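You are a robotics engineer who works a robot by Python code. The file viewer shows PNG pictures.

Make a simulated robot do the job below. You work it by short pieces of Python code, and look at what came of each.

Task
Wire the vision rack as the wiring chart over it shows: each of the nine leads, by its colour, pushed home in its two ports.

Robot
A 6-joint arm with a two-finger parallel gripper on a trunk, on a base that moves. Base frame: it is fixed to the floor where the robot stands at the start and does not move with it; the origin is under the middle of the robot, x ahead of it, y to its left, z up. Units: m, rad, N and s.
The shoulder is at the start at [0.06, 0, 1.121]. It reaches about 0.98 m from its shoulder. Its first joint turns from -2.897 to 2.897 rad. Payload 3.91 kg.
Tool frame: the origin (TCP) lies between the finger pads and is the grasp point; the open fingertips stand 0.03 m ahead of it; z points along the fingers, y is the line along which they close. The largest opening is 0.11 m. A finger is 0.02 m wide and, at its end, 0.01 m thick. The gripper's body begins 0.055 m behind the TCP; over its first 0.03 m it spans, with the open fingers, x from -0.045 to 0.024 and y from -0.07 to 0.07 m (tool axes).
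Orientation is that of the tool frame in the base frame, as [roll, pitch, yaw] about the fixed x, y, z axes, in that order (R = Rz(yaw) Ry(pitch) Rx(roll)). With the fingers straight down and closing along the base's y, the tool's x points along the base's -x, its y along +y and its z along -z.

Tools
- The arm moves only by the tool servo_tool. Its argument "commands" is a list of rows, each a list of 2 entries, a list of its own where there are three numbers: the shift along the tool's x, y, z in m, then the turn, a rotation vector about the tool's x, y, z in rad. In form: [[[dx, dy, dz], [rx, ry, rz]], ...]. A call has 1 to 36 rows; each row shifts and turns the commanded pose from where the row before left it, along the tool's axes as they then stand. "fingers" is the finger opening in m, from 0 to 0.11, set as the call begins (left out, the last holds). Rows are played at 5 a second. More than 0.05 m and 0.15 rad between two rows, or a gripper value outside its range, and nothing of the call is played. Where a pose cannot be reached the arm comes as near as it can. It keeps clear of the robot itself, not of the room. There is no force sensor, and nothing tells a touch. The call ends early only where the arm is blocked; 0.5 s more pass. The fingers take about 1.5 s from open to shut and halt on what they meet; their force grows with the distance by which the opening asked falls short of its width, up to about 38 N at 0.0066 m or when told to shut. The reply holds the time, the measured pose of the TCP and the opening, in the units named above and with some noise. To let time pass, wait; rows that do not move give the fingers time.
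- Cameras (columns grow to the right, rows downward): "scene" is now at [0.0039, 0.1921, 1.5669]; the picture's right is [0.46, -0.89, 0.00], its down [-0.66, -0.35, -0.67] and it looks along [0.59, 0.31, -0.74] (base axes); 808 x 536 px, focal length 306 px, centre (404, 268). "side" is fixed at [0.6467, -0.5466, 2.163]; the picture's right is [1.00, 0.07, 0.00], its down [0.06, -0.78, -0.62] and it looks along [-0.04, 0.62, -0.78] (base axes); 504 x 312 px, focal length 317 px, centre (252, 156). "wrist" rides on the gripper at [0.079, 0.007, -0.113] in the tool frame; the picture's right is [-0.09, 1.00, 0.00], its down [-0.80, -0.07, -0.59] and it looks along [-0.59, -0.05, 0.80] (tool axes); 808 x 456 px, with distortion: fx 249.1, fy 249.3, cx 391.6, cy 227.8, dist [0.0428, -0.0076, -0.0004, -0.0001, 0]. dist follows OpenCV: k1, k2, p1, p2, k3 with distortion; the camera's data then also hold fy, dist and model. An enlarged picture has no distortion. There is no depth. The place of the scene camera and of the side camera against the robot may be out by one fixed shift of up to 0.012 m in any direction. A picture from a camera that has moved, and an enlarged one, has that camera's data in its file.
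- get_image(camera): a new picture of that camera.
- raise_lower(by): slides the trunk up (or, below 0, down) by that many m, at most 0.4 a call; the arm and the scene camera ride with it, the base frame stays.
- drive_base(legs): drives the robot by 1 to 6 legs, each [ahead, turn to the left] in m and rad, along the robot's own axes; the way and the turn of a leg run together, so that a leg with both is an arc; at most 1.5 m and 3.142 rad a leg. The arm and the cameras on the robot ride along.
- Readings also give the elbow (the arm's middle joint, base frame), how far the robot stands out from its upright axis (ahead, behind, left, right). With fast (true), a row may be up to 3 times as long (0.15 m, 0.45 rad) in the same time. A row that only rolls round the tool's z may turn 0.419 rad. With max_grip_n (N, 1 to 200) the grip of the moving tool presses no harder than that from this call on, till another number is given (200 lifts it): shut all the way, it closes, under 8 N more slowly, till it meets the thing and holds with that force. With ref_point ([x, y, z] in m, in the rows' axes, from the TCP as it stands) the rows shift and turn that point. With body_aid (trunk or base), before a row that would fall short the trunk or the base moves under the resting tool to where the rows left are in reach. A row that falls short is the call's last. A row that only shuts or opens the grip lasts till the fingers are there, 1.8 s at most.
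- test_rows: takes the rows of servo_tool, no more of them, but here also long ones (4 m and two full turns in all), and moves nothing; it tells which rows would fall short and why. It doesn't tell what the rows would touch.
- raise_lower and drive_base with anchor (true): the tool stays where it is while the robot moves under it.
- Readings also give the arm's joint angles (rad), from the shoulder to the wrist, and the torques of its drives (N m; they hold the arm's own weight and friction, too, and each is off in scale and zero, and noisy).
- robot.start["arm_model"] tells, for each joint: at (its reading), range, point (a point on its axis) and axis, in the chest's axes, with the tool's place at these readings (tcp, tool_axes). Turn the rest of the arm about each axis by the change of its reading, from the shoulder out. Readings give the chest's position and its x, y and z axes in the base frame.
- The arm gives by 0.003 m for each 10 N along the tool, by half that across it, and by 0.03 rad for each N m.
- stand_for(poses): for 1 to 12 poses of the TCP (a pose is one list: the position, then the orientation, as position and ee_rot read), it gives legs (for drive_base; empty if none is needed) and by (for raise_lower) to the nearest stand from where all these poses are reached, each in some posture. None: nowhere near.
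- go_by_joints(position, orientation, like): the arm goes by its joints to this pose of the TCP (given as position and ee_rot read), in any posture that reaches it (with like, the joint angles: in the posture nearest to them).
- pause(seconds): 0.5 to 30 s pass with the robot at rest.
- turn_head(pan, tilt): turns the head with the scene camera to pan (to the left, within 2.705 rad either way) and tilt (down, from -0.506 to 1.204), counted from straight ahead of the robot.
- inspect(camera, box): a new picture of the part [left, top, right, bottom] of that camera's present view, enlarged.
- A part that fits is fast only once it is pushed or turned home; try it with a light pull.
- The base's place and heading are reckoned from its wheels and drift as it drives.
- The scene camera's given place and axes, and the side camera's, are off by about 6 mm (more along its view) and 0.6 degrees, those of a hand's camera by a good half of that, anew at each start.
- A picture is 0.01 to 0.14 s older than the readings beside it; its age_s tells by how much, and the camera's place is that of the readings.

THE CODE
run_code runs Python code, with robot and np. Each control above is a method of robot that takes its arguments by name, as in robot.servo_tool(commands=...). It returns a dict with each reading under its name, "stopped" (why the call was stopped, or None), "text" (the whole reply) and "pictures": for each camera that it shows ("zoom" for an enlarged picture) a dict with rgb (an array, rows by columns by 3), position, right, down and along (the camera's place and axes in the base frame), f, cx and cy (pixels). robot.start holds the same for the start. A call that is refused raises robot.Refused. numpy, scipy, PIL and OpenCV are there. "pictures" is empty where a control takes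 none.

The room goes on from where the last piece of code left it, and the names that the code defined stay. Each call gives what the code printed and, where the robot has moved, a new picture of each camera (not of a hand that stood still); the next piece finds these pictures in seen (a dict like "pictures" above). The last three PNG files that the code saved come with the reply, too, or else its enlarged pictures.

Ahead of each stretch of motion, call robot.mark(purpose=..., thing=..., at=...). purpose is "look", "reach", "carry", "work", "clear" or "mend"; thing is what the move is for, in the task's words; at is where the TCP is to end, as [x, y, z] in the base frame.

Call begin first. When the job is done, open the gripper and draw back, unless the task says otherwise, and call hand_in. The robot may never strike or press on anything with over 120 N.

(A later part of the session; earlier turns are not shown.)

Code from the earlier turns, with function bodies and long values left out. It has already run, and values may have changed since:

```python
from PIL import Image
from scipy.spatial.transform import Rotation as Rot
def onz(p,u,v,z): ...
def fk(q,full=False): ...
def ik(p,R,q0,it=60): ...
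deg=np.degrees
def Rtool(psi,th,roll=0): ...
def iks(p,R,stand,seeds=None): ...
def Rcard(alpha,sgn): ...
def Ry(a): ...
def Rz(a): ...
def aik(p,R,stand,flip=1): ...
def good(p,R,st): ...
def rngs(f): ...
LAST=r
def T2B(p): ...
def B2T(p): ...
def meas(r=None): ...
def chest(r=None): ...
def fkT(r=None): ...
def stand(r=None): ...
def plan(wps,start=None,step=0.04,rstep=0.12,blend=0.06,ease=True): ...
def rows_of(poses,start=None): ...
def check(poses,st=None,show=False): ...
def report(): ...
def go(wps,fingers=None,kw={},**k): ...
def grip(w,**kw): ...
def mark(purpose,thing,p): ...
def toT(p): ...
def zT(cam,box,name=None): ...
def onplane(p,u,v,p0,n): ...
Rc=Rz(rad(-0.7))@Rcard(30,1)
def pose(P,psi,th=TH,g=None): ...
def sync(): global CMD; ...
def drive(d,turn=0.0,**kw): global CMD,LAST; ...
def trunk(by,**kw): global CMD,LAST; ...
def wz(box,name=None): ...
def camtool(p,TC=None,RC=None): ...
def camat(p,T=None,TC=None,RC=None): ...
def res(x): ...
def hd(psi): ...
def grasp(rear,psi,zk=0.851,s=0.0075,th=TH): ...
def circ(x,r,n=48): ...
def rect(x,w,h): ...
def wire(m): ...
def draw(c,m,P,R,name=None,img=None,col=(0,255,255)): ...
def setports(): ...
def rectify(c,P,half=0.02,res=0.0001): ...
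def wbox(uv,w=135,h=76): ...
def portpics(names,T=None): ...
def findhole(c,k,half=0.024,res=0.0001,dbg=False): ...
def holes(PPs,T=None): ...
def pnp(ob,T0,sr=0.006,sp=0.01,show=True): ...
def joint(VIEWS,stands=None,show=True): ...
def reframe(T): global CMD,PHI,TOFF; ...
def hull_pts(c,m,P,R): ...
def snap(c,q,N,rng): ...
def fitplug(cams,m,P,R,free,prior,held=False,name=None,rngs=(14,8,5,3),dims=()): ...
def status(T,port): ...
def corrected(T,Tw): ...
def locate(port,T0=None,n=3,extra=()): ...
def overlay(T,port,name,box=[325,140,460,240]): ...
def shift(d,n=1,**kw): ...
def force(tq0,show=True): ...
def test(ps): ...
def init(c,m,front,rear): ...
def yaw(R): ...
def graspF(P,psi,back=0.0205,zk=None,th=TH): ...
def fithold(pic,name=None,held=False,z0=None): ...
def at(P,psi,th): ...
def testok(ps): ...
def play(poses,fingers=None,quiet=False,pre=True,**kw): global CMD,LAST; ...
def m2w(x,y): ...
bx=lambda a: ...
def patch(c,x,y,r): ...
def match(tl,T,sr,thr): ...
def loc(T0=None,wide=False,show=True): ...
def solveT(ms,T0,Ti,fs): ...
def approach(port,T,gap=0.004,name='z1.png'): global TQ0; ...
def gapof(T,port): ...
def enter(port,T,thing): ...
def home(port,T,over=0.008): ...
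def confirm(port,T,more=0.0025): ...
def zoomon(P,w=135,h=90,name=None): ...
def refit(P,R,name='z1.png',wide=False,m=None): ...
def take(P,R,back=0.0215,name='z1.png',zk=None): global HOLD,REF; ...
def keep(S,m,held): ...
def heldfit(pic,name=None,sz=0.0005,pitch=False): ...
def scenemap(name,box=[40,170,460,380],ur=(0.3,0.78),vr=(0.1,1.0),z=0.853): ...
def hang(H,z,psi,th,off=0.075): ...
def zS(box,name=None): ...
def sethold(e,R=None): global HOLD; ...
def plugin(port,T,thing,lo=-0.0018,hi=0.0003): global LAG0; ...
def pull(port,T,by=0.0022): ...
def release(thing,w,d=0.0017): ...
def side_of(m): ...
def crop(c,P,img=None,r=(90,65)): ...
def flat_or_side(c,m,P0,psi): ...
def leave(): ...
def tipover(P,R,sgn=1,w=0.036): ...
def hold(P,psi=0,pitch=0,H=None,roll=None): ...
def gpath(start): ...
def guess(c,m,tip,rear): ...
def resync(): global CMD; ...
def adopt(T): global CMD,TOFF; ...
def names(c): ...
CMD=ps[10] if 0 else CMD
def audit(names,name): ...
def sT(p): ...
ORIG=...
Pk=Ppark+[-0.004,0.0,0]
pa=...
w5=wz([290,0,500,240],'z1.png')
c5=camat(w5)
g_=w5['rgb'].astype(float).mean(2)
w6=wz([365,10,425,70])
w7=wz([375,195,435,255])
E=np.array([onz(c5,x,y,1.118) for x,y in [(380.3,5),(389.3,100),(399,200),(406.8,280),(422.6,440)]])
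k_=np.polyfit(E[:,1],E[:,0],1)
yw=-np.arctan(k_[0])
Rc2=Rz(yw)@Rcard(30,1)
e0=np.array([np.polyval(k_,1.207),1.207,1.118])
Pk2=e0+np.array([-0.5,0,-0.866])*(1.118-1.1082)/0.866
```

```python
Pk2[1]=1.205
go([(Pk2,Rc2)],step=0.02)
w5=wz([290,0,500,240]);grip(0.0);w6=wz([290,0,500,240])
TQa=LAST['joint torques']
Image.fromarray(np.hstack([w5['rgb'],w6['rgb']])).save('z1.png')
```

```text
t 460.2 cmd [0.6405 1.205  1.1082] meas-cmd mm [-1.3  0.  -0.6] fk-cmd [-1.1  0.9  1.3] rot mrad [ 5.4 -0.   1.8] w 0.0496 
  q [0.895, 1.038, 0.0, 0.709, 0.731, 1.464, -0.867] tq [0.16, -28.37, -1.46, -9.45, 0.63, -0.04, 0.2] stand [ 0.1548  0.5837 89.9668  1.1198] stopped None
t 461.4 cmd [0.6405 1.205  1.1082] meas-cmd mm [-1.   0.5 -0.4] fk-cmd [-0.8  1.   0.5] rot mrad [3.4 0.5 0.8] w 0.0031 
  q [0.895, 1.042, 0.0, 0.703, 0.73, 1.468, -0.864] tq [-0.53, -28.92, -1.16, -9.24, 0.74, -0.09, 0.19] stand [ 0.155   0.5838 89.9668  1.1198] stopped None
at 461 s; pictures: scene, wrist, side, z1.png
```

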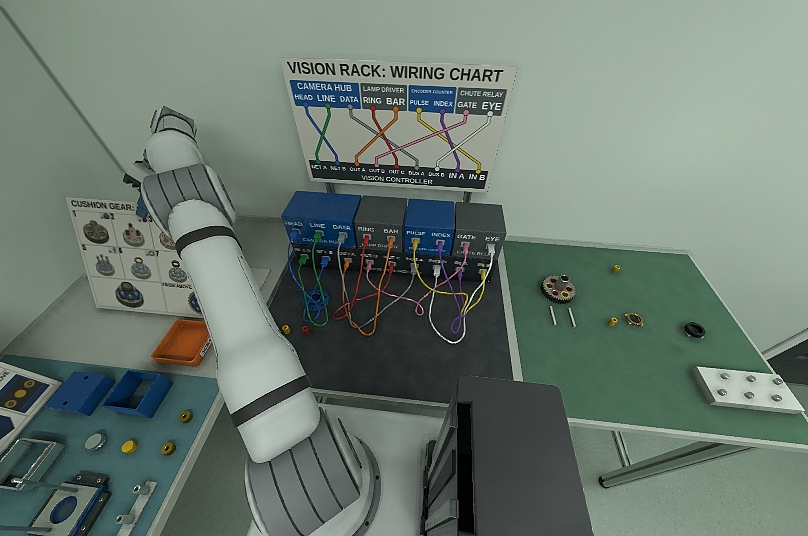

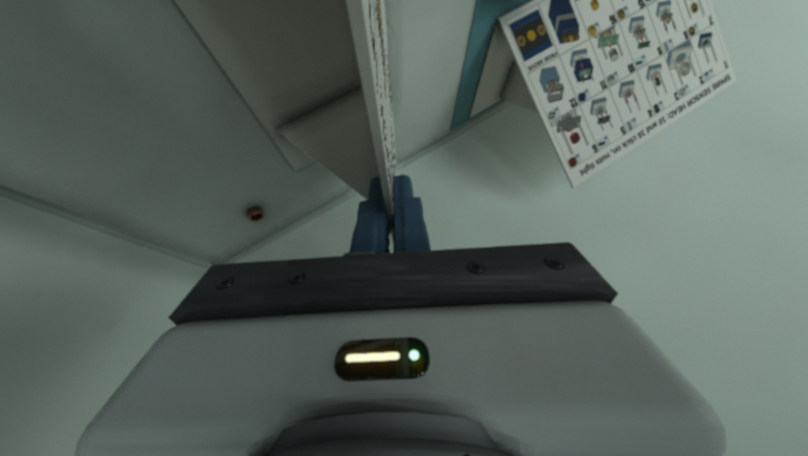

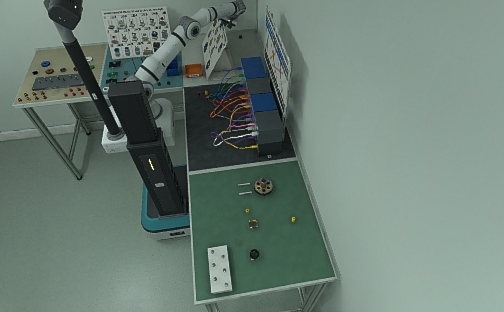

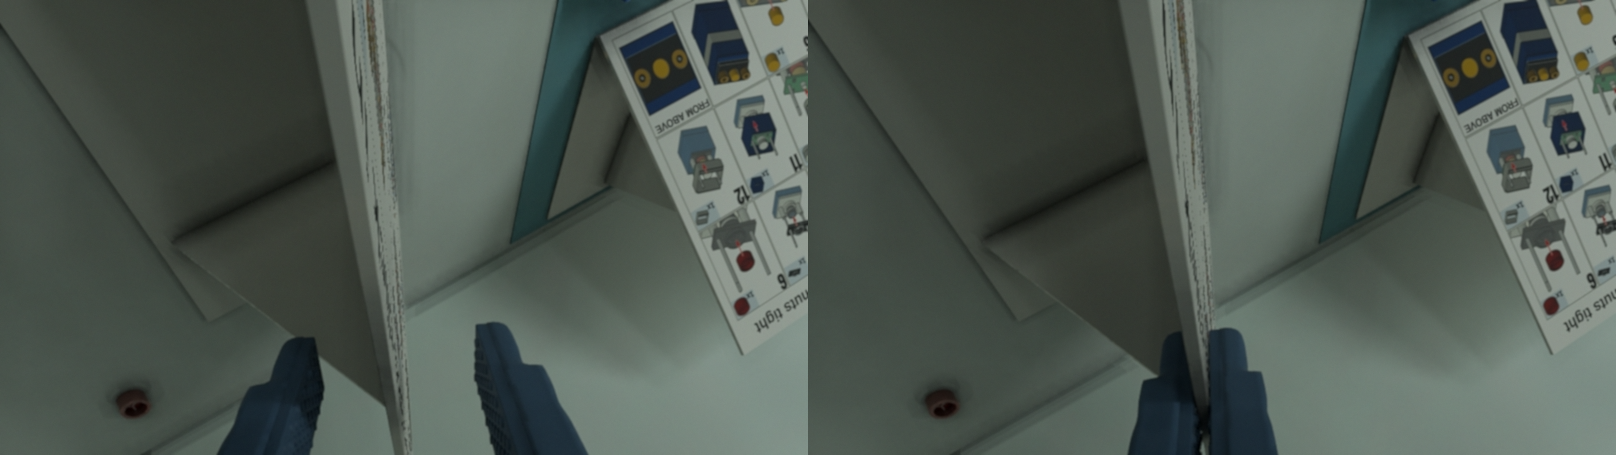

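```python
GRIP0=(fkT(),meas())
PFIN=np.array([0.625-0.037,0.470,1.1082])
mark('carry','cushion gear card, back to its place',PFIN)
pb=plan([(Pk2+[-0.003,-0.008,0.06],Rc2),(np.array([0.575,1.13,1.27]),Rc2),(np.array([0.515,0.985,1.29]),Rc2)],step=0.028);Q=check(pb)
play(pb)
w7=wz([290,0,500,240]);Image.fromarray(np.hstack([w6['rgb'],w7['rgb']])).save('z1.png')
zS([170,0,270,120],'z2.png');
```

```text
n 15 dmax 0.752 qmin [ 0.9   0.26  0.67  0.7   1.48 -1.04] qmax [ 1.08  1.03  1.55  0.73  1.54 -0.81] dq [0.03 0.08 0.09 0.   0.03 0.04] 
t 464.9 cmd [0.515 0.985 1.29 ] meas-cmd mm [-0.8 -0.2  0.1] fk-cmd [-0.1  0.8  0.7] rot mrad [ 2.2 -0.1  2.4] w 0.003 
  q [1.08, 0.264, 0.0, 1.548, 0.702, 1.538, -1.045] tq [0.51, -17.36, -1.34, -9.7, 0.99, 0.36, 0.3] stand [ 0.1551  0.5839 89.9668  1.1198] stopped None
at 465 s; pictures: scene, wrist, side, z1.png, z2.png
```

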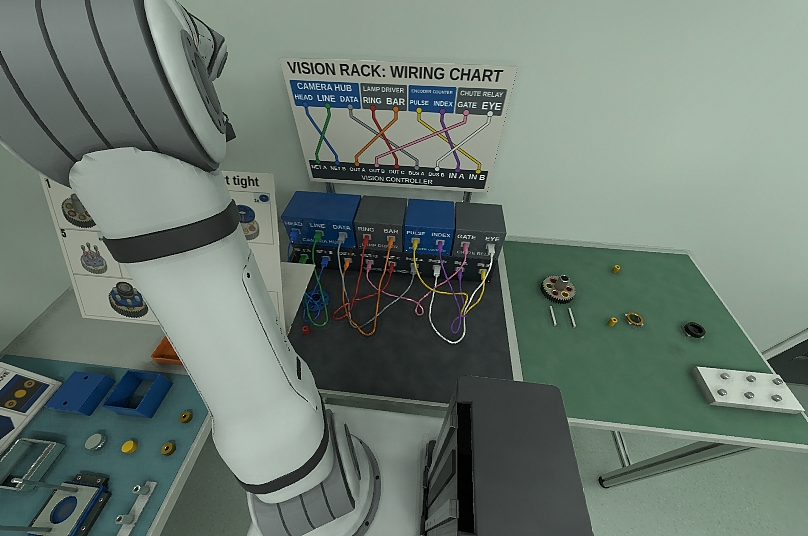

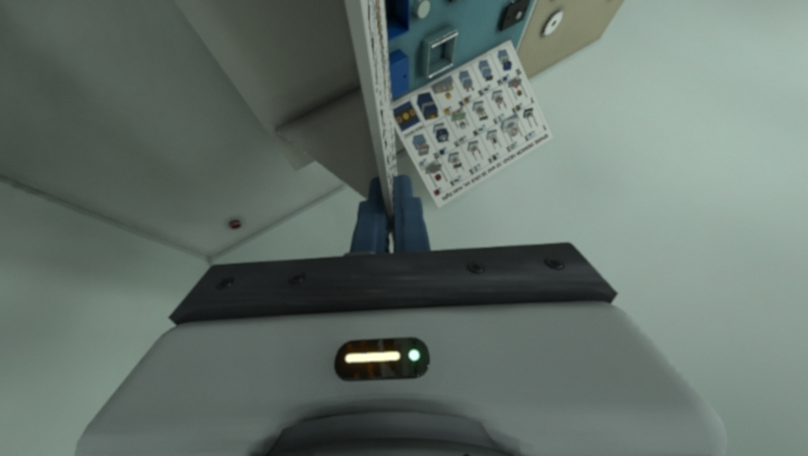

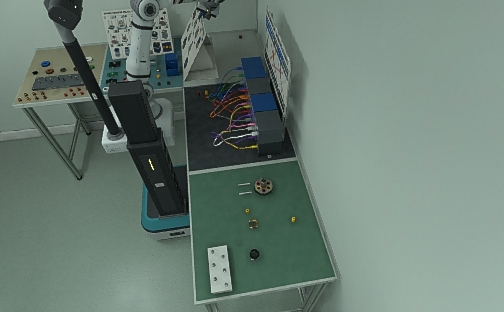

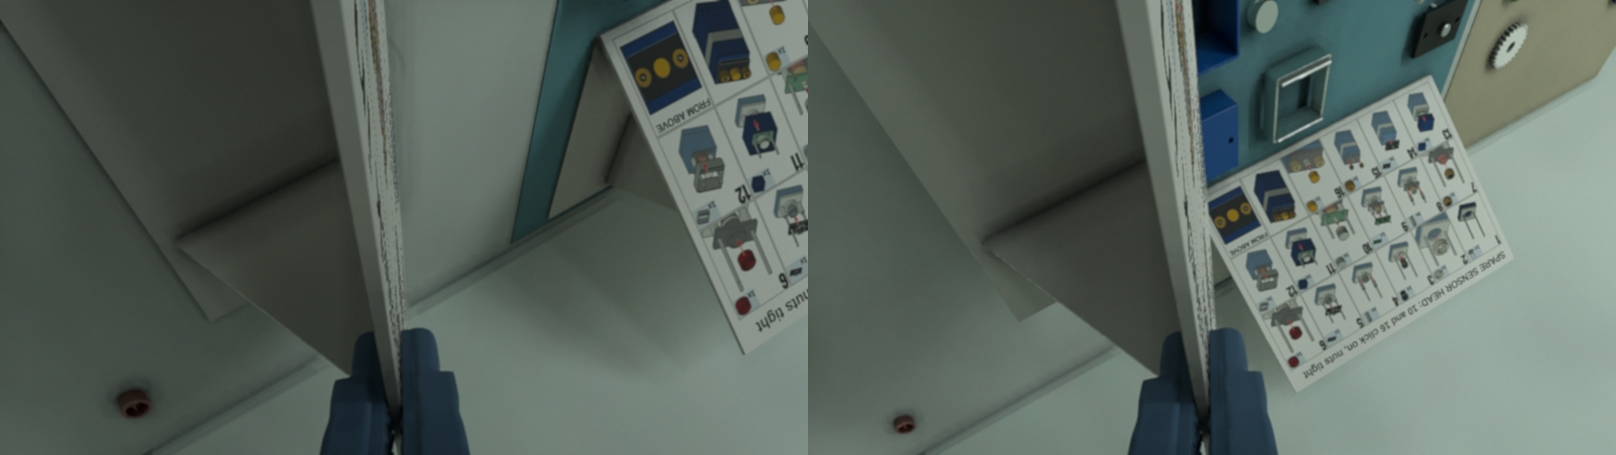

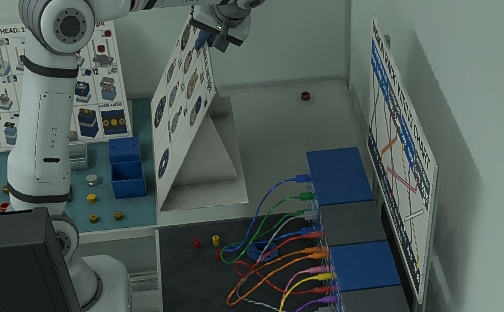

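```python
drive(-(CMD[0][1]-0.470))
w7=wz([290,0,500,240]);Image.fromarray(np.hstack([w6['rgb'],w7['rgb']])).save('z1.png')
cL=zS([165,60,285,190]);Image.fromarray(cL['rgb']).resize((1260,780),Image.BICUBIC).save('z2.png')
cQ=zT('scene',[40,60,420,400],'z3.png')
```

```text
t 468.7 cmd [0.511  0.4744 1.2896] meas-cmd mm [0.3 0.9 0.3] fk-cmd [0.1 0.9 0.2] rot mrad [ 2.4 -1.1  0.4] w 0.003 
  q [1.08, 0.265, 0.0, 1.548, 0.702, 1.538, -1.044] tq [0.36, -17.08, -1.27, -9.74, 1.09, 0.25, 0.3] stand [ 0.153   0.0718 90.2253  1.1191] stopped None
at 469 s; pictures: scene, wrist, side, z1.png, z2.png, z3.png
```

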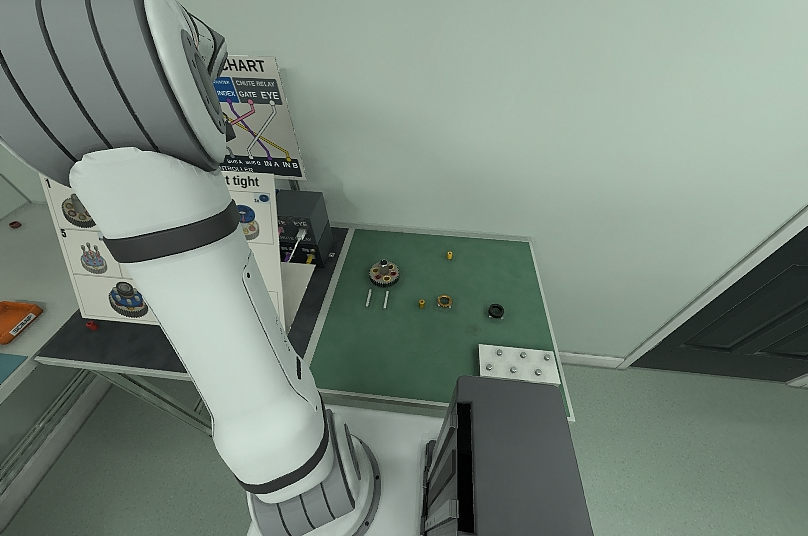

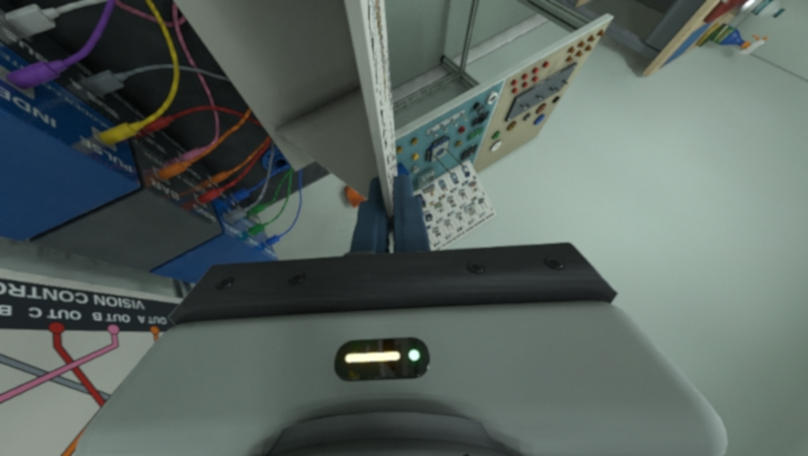

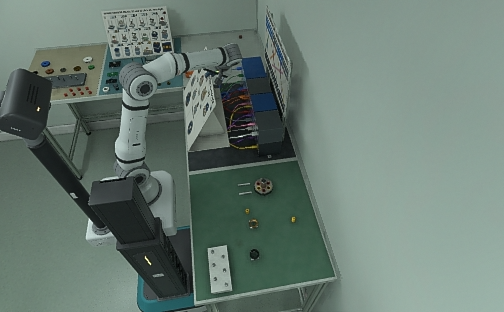

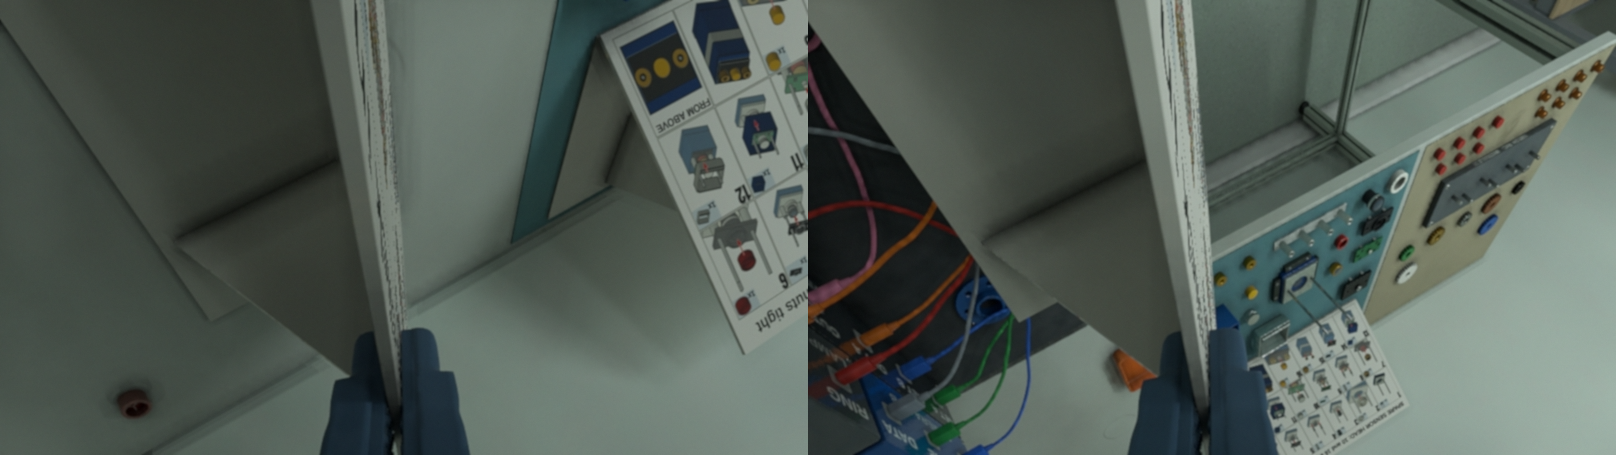

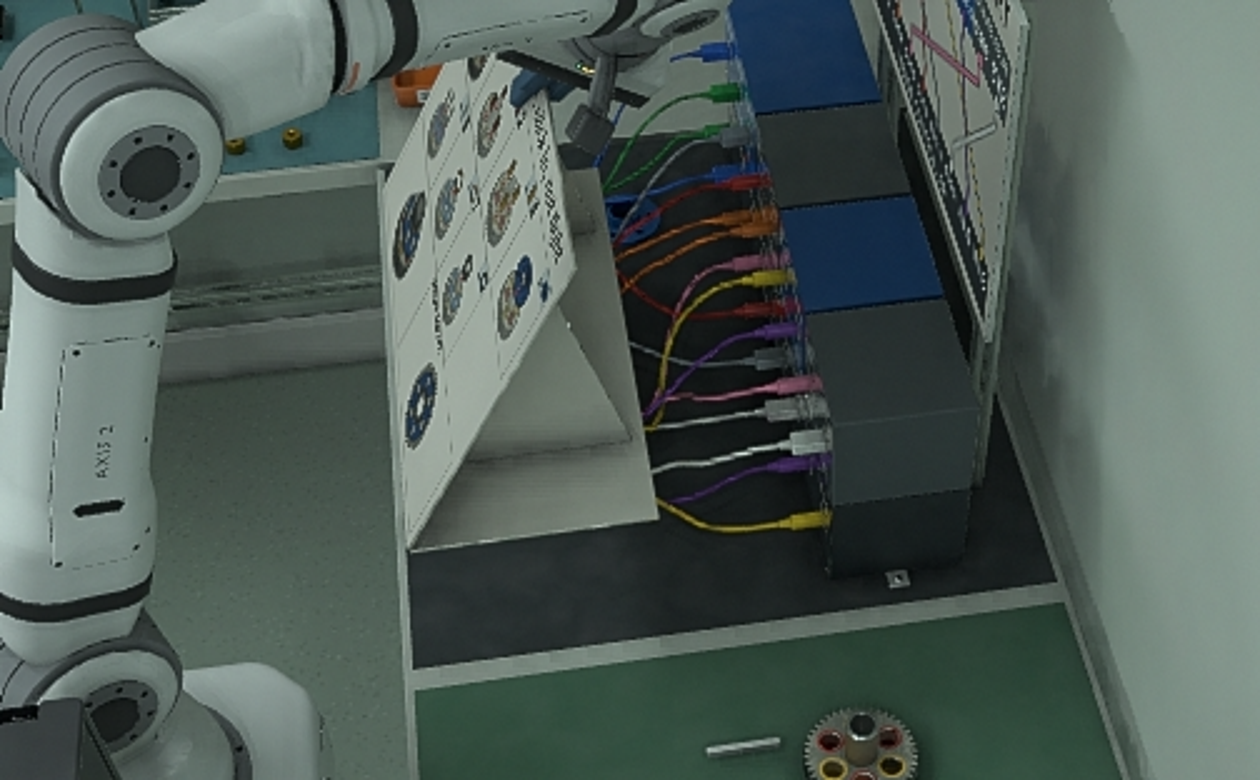

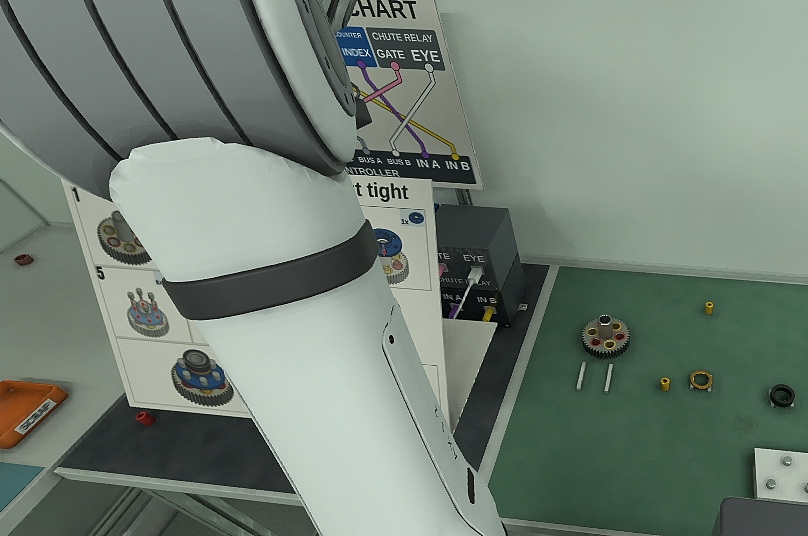

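```python
zb=CMD[0][2]-0.257
NOW={k:onz(cL,x/2.5-0.3,y/2.5-0.3,z) for k,(x,y,z) in dict(fr=(409,551,zb),br=(658,519,zb+0.002),bl=(599,168,zb+0.002),fl=(385,182,zb+0.002)).items()}
for k in NOW: print(k,NOW[k],NOW[k]-ORIG[k])
for z_ in (0.93,0.95,0.97): print('chest corner',onz(cL,262/2.5,664/2.5,z_),onz(cL,312/2.5,700/2.5,z_))
resync()
pc=plan([(np.array([0.415,0.472,1.235]),Rc2),(np.array([0.405,0.472,1.17]),Rc2),(np.array([0.405,0.472,1.116]),Rc2)],step=0.028);Q=check(pc);print(testok(pc))
```

```text
fr [0.3625 0.2593 1.0326] [-0.1099 -0.0033  0.1816]
br [0.5549 0.2574 1.0346] [-0.1122 -0.0023  0.1816]
bl [0.5541 0.6836 1.0346] [-0.1143  0.0026  0.1816]
fl [0.3605 0.6968 1.0346] [-0.1146  0.0118  0.1816]
chest corner [0.2298 0.2479 0.93  ] [0.2688 0.2058 0.93  ]
chest corner [0.2342 0.2325 0.95  ] [0.2725 0.1911 0.95  ]
chest corner [0.2385 0.2171 0.97  ] [0.2762 0.1764 0.97  ]
n 11 dmax 0.595 qmin [ 0.97  0.11  1.59  0.7   1.08 -1.34] qmax [ 1.07  0.25  2.12  0.84  1.52 -1.05] dq [0.02 0.04 0.09 0.02 0.05 0.05] 
True
at 469 s; pictures: scene, wrist, side
```

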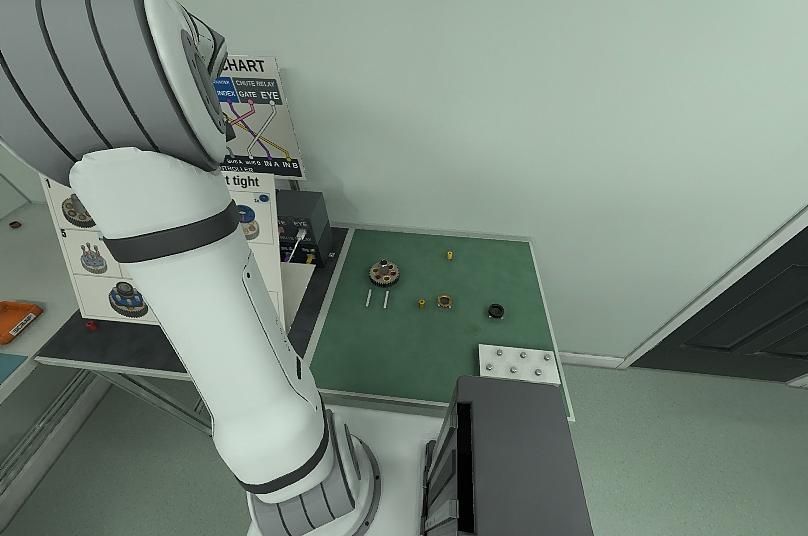

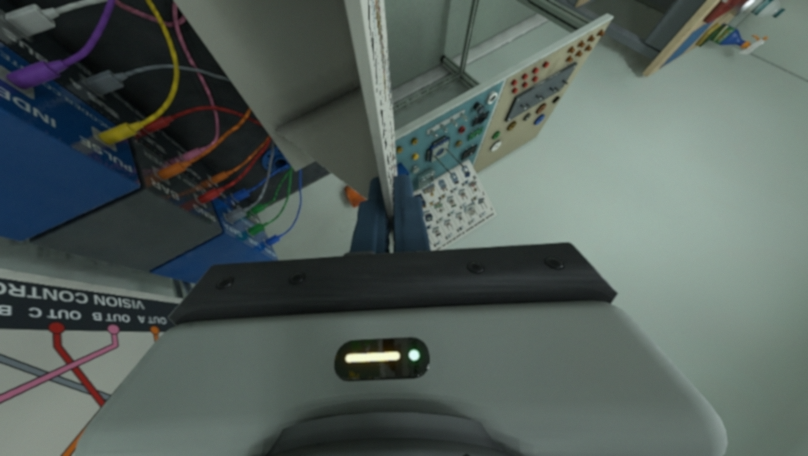

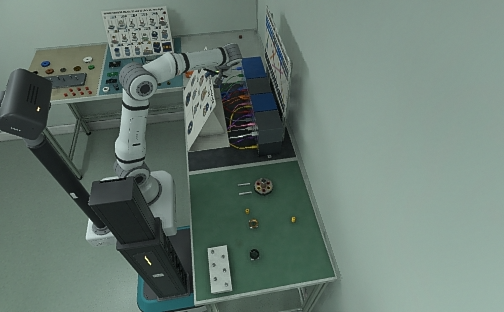

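```python
pc=plan([(np.array([0.418,0.480,1.24]),Rc2),(np.array([0.406,0.481,1.17]),Rc2),(np.array([0.406,0.481,1.116]),Rc2)],step=0.026)
play(pc)
TQb=LAST['joint torques']
cL=zS([160,85,280,180]);Image.fromarray(cL['rgb']).resize((1260,780),Image.BICUBIC).save('z1.png')
w7=wz([130,0,400,200],'z2.png')
cE=zS([195,152,225,176]);Image.fromarray(cE['rgb']).resize((1008,624),Image.BICUBIC).save('z3.png')
```

```text
t 471.8 cmd [0.406 0.481 1.116] meas-cmd mm [ 0.1  0.2 -0.1] fk-cmd [0.1 0.3 0.8] rot mrad [ 2.9 -1.2  4.9] w 0.003 
  q [0.951, 0.237, 0.0, 2.1, 0.845, 1.079, -1.337] tq [0.25, -15.26, -1.16, -7.9, 0.73, 0.65, 0.26] stand [ 0.1524  0.0722 90.2253  1.1198] stopped None
at 472 s; pictures: scene, wrist, side, z1.png, z2.png, z3.png
```

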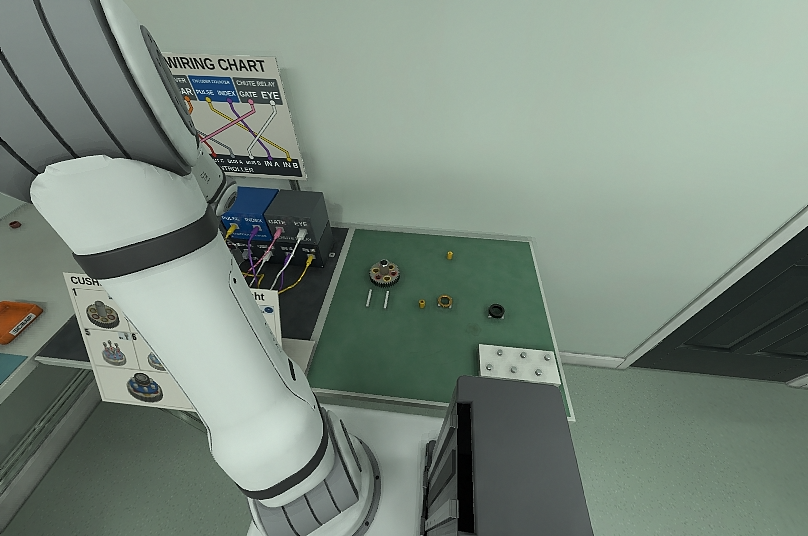

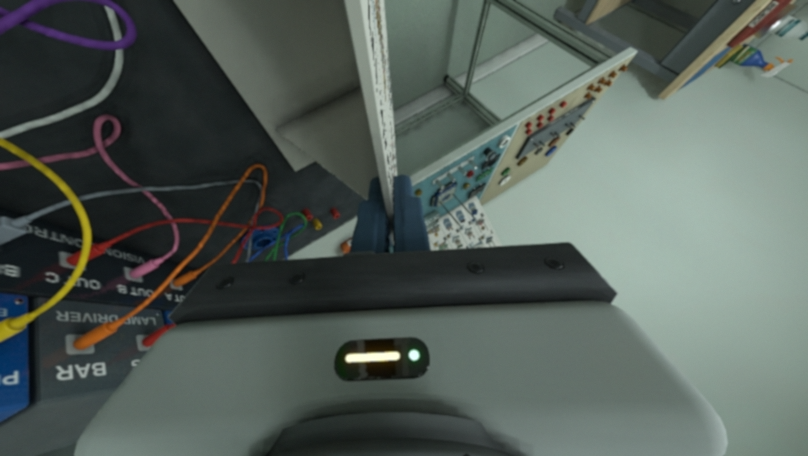

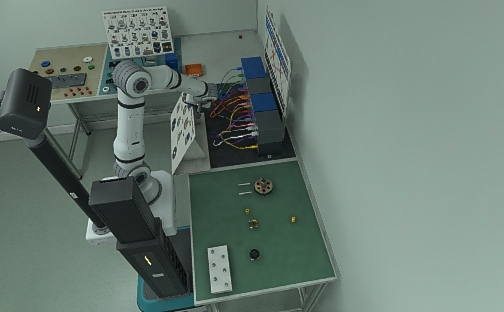

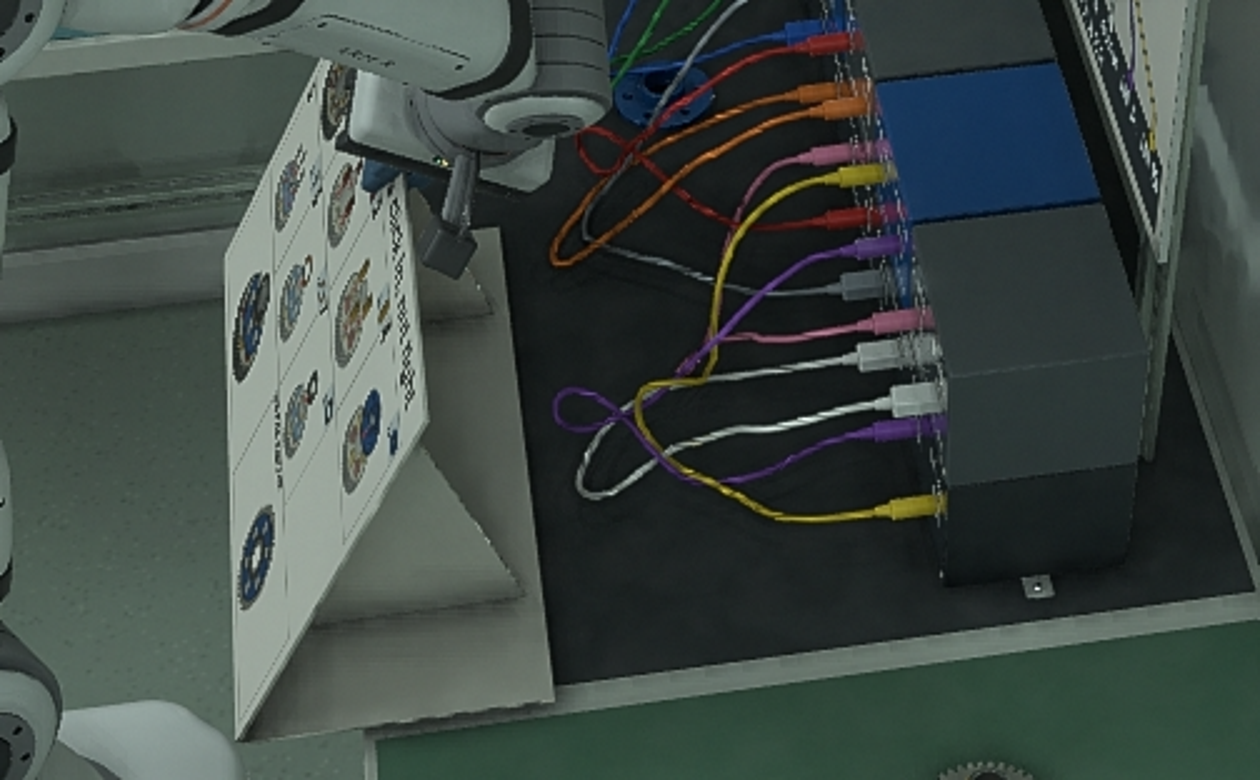

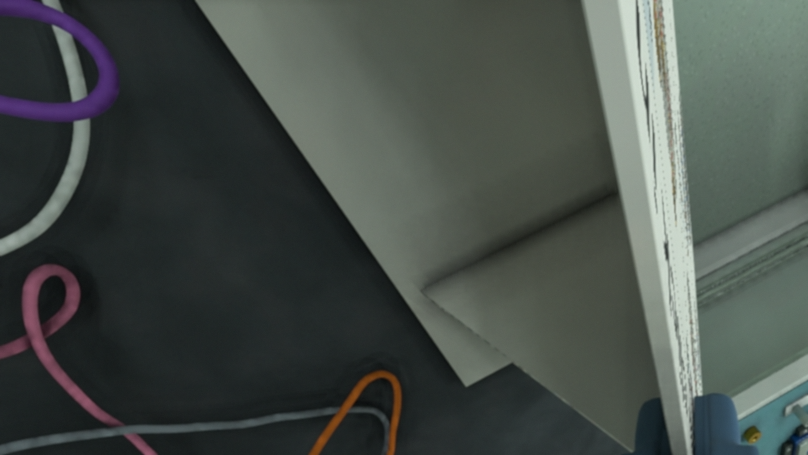

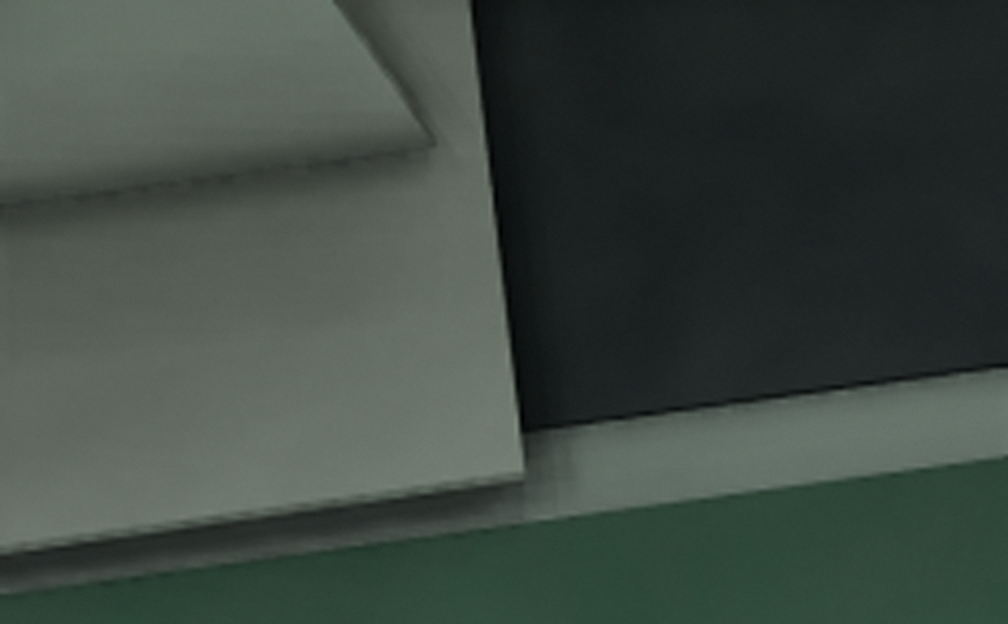

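```python
play([(np.array([0.410,0.480,1.1125]),Rc2),(np.array([0.417,0.479,1.1095]),Rc2),(np.array([0.425,0.478,1.1085]),Rc2)])
cE=zS([197,152,227,176]);Image.fromarray(cE['rgb']).resize((1008,624),Image.BICUBIC).save('z1.png')
w8=wz([130,0,400,200],'z2.png')
print(TQa,TQb)
c_=camat(w8)
for z_ in (0.853,): print(onz(c_,466,386,z_),onz(c_,196,0,z_))
```

```text
t 472.8 cmd [0.425  0.478  1.1085] meas-cmd mm [-0.4  0.9  1. ] fk-cmd [-0.3 -0.2  2.4] rot mrad [3.4 4.3 8.5] w 0.003 
  q [0.983, 0.276, 0.0, 2.065, 0.834, 1.096, -1.356] tq [0.75, -13.39, -0.78, -6.77, -0.08, -0.32, 0.45] stand [ 0.1523  0.0719 90.2253  1.1199] stopped None
[-0.53, -28.92, -1.16, -9.24, 0.74, -0.09, 0.19] [0.25, -15.26, -1.16, -7.9, 0.73, 0.65, 0.26]
[0.4683 0.6888 0.853 ] [0.4697 0.4613 0.853 ]
at 473 s; pictures: scene, wrist, side, z1.png, z2.png
```

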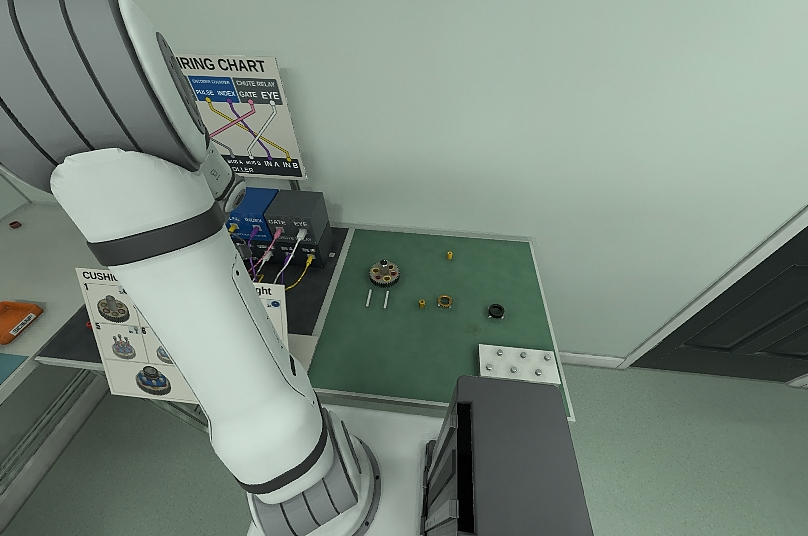

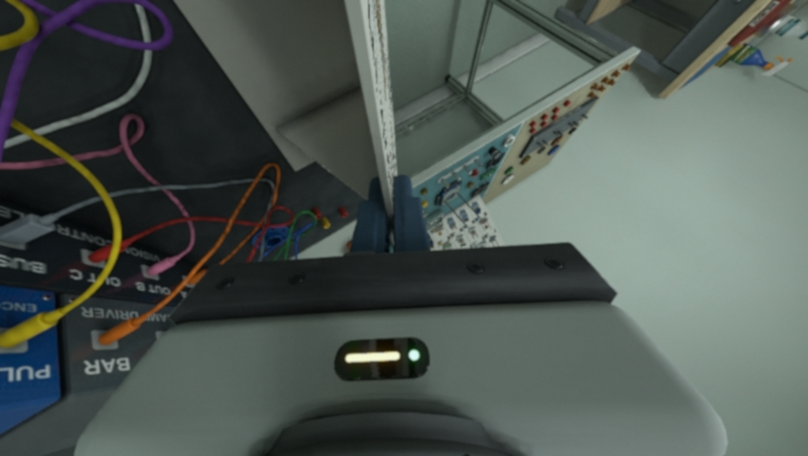

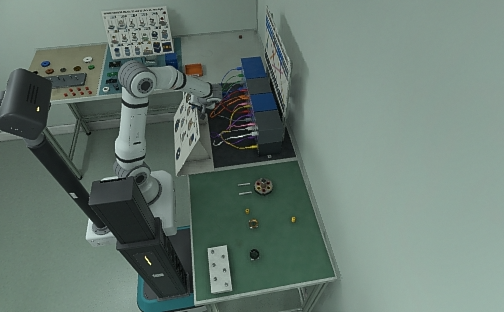

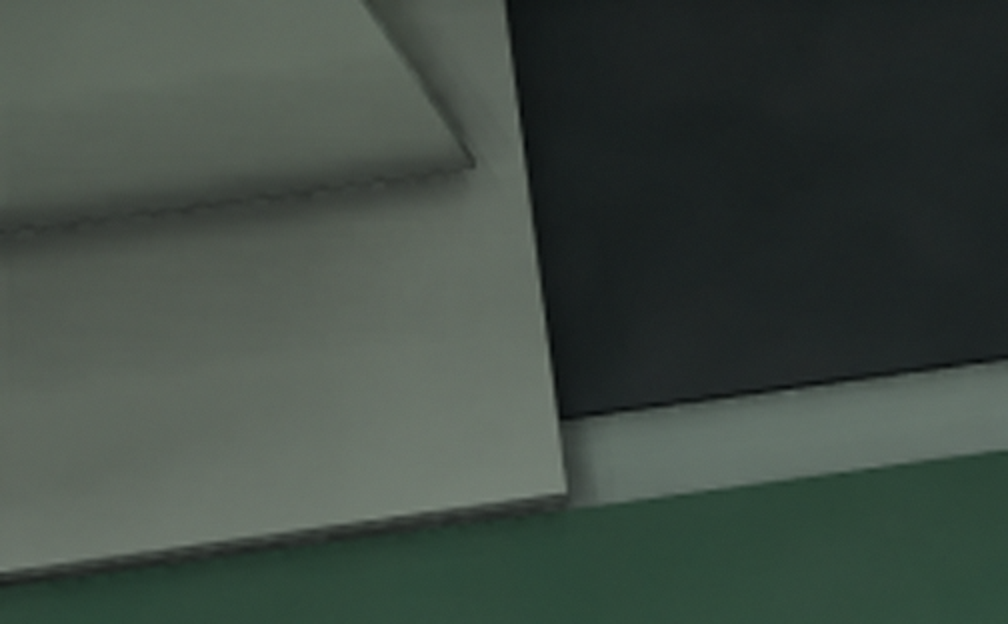

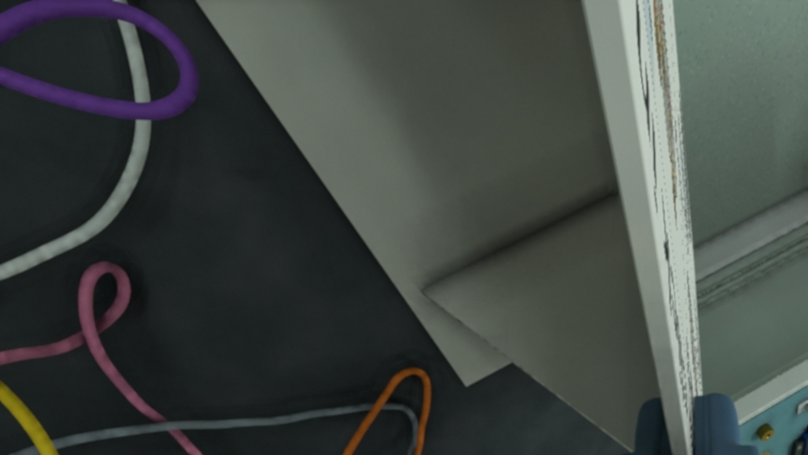

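```python
go([(np.array([0.435,0.4775,1.1093]),Rc2),(np.array([0.505,0.476,1.1093]),Rc2)],step=0.012)
cL=zS([175,85,285,180]);Image.fromarray(cL['rgb']).resize((1260,780),Image.BICUBIC).save('z1.png')
w8=wz([100,0,400,260],'z2.png')
```

```text
t 474.8 cmd [0.505  0.476  1.1093] meas-cmd mm [0.6 0.7 0.6] fk-cmd [-0.1 -0.2  2. ] rot mrad [ 2.9 -1.2  0.9] w 0.003 
  q [1.075, 0.41, 0.0, 1.852, 0.77, 1.194, -1.346] tq [-0.17, -18.49, -0.94, -8.16, 0.47, 0.36, 0.32] stand [ 0.1525  0.0722 90.2253  1.1198] stopped None
at 475 s; pictures: scene, wrist, side, z1.png, z2.png
```

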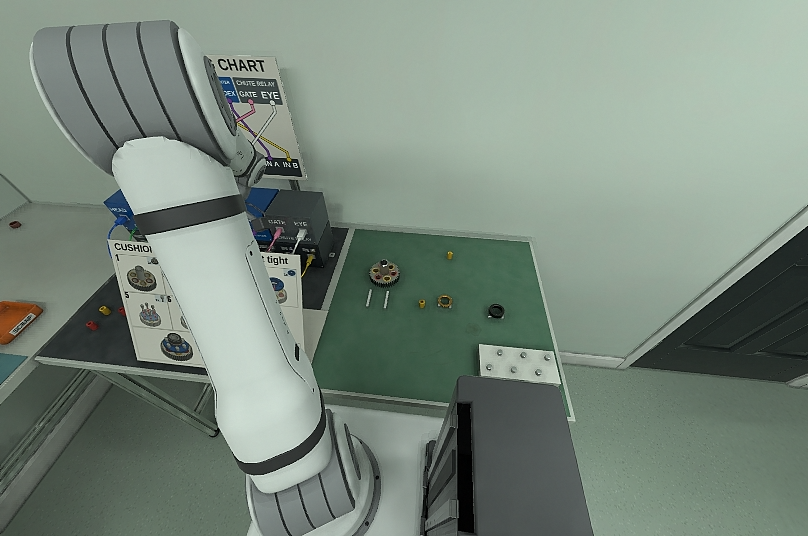

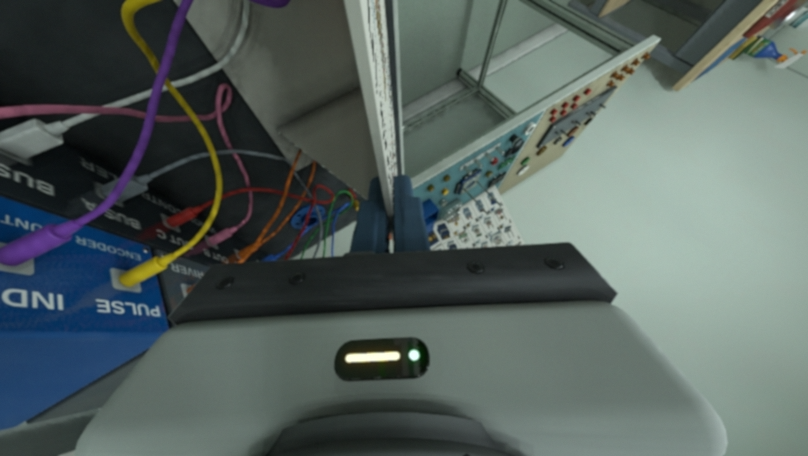

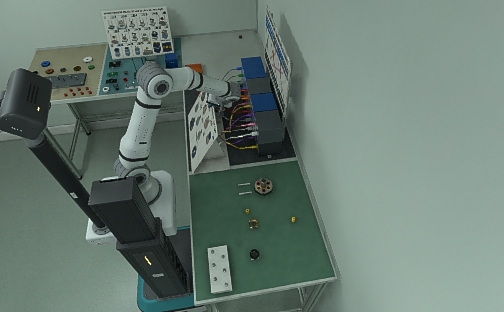

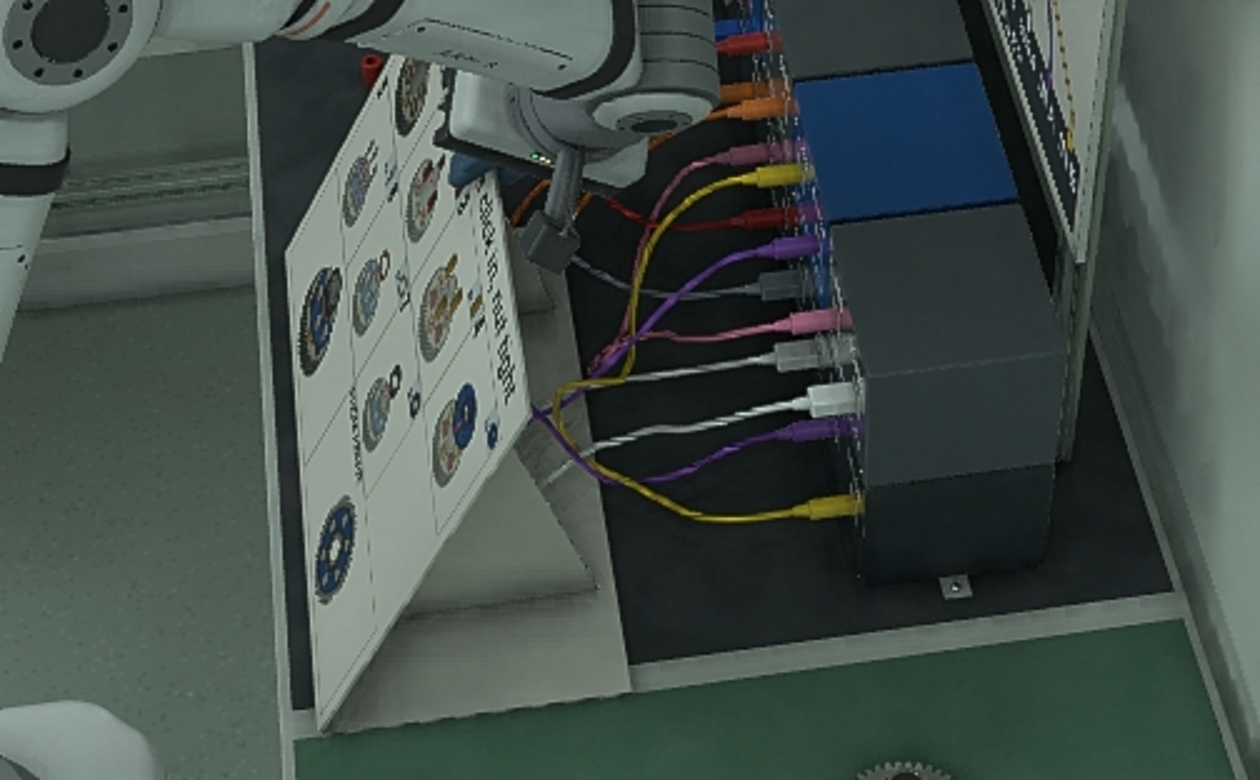

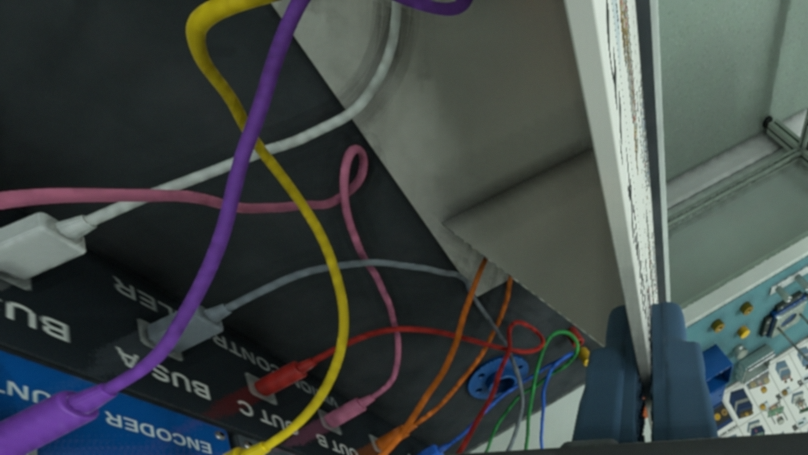

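```python
go([(np.array([0.591,0.4745,1.1091]),Rc2)],step=0.012)
cL=zS([180,85,290,180]);Image.fromarray(cL['rgb']).resize((1260,780),Image.BICUBIC).save('z1.png')
w8=wz([60,0,400,260],'z2.png')
cz=zT('scene',[270,205,370,330],'z3.png')
```

```text
t 476.9 cmd [0.591  0.4745 1.1091] meas-cmd mm [-0.2  0.4  1.3] fk-cmd [-0.5  0.   1.4] rot mrad [ 2.9 -1.2  1.9] w 0.003 
  q [1.148, 0.576, 0.0, 1.574, 0.716, 1.319, -1.311] tq [0.78, -20.71, -1.23, -7.74, 0.55, -0.17, 0.19] stand [ 0.1524  0.0722 90.2253  1.1198] stopped None
at 477 s; pictures: scene, wrist, side, z1.png, z2.png, z3.png
```

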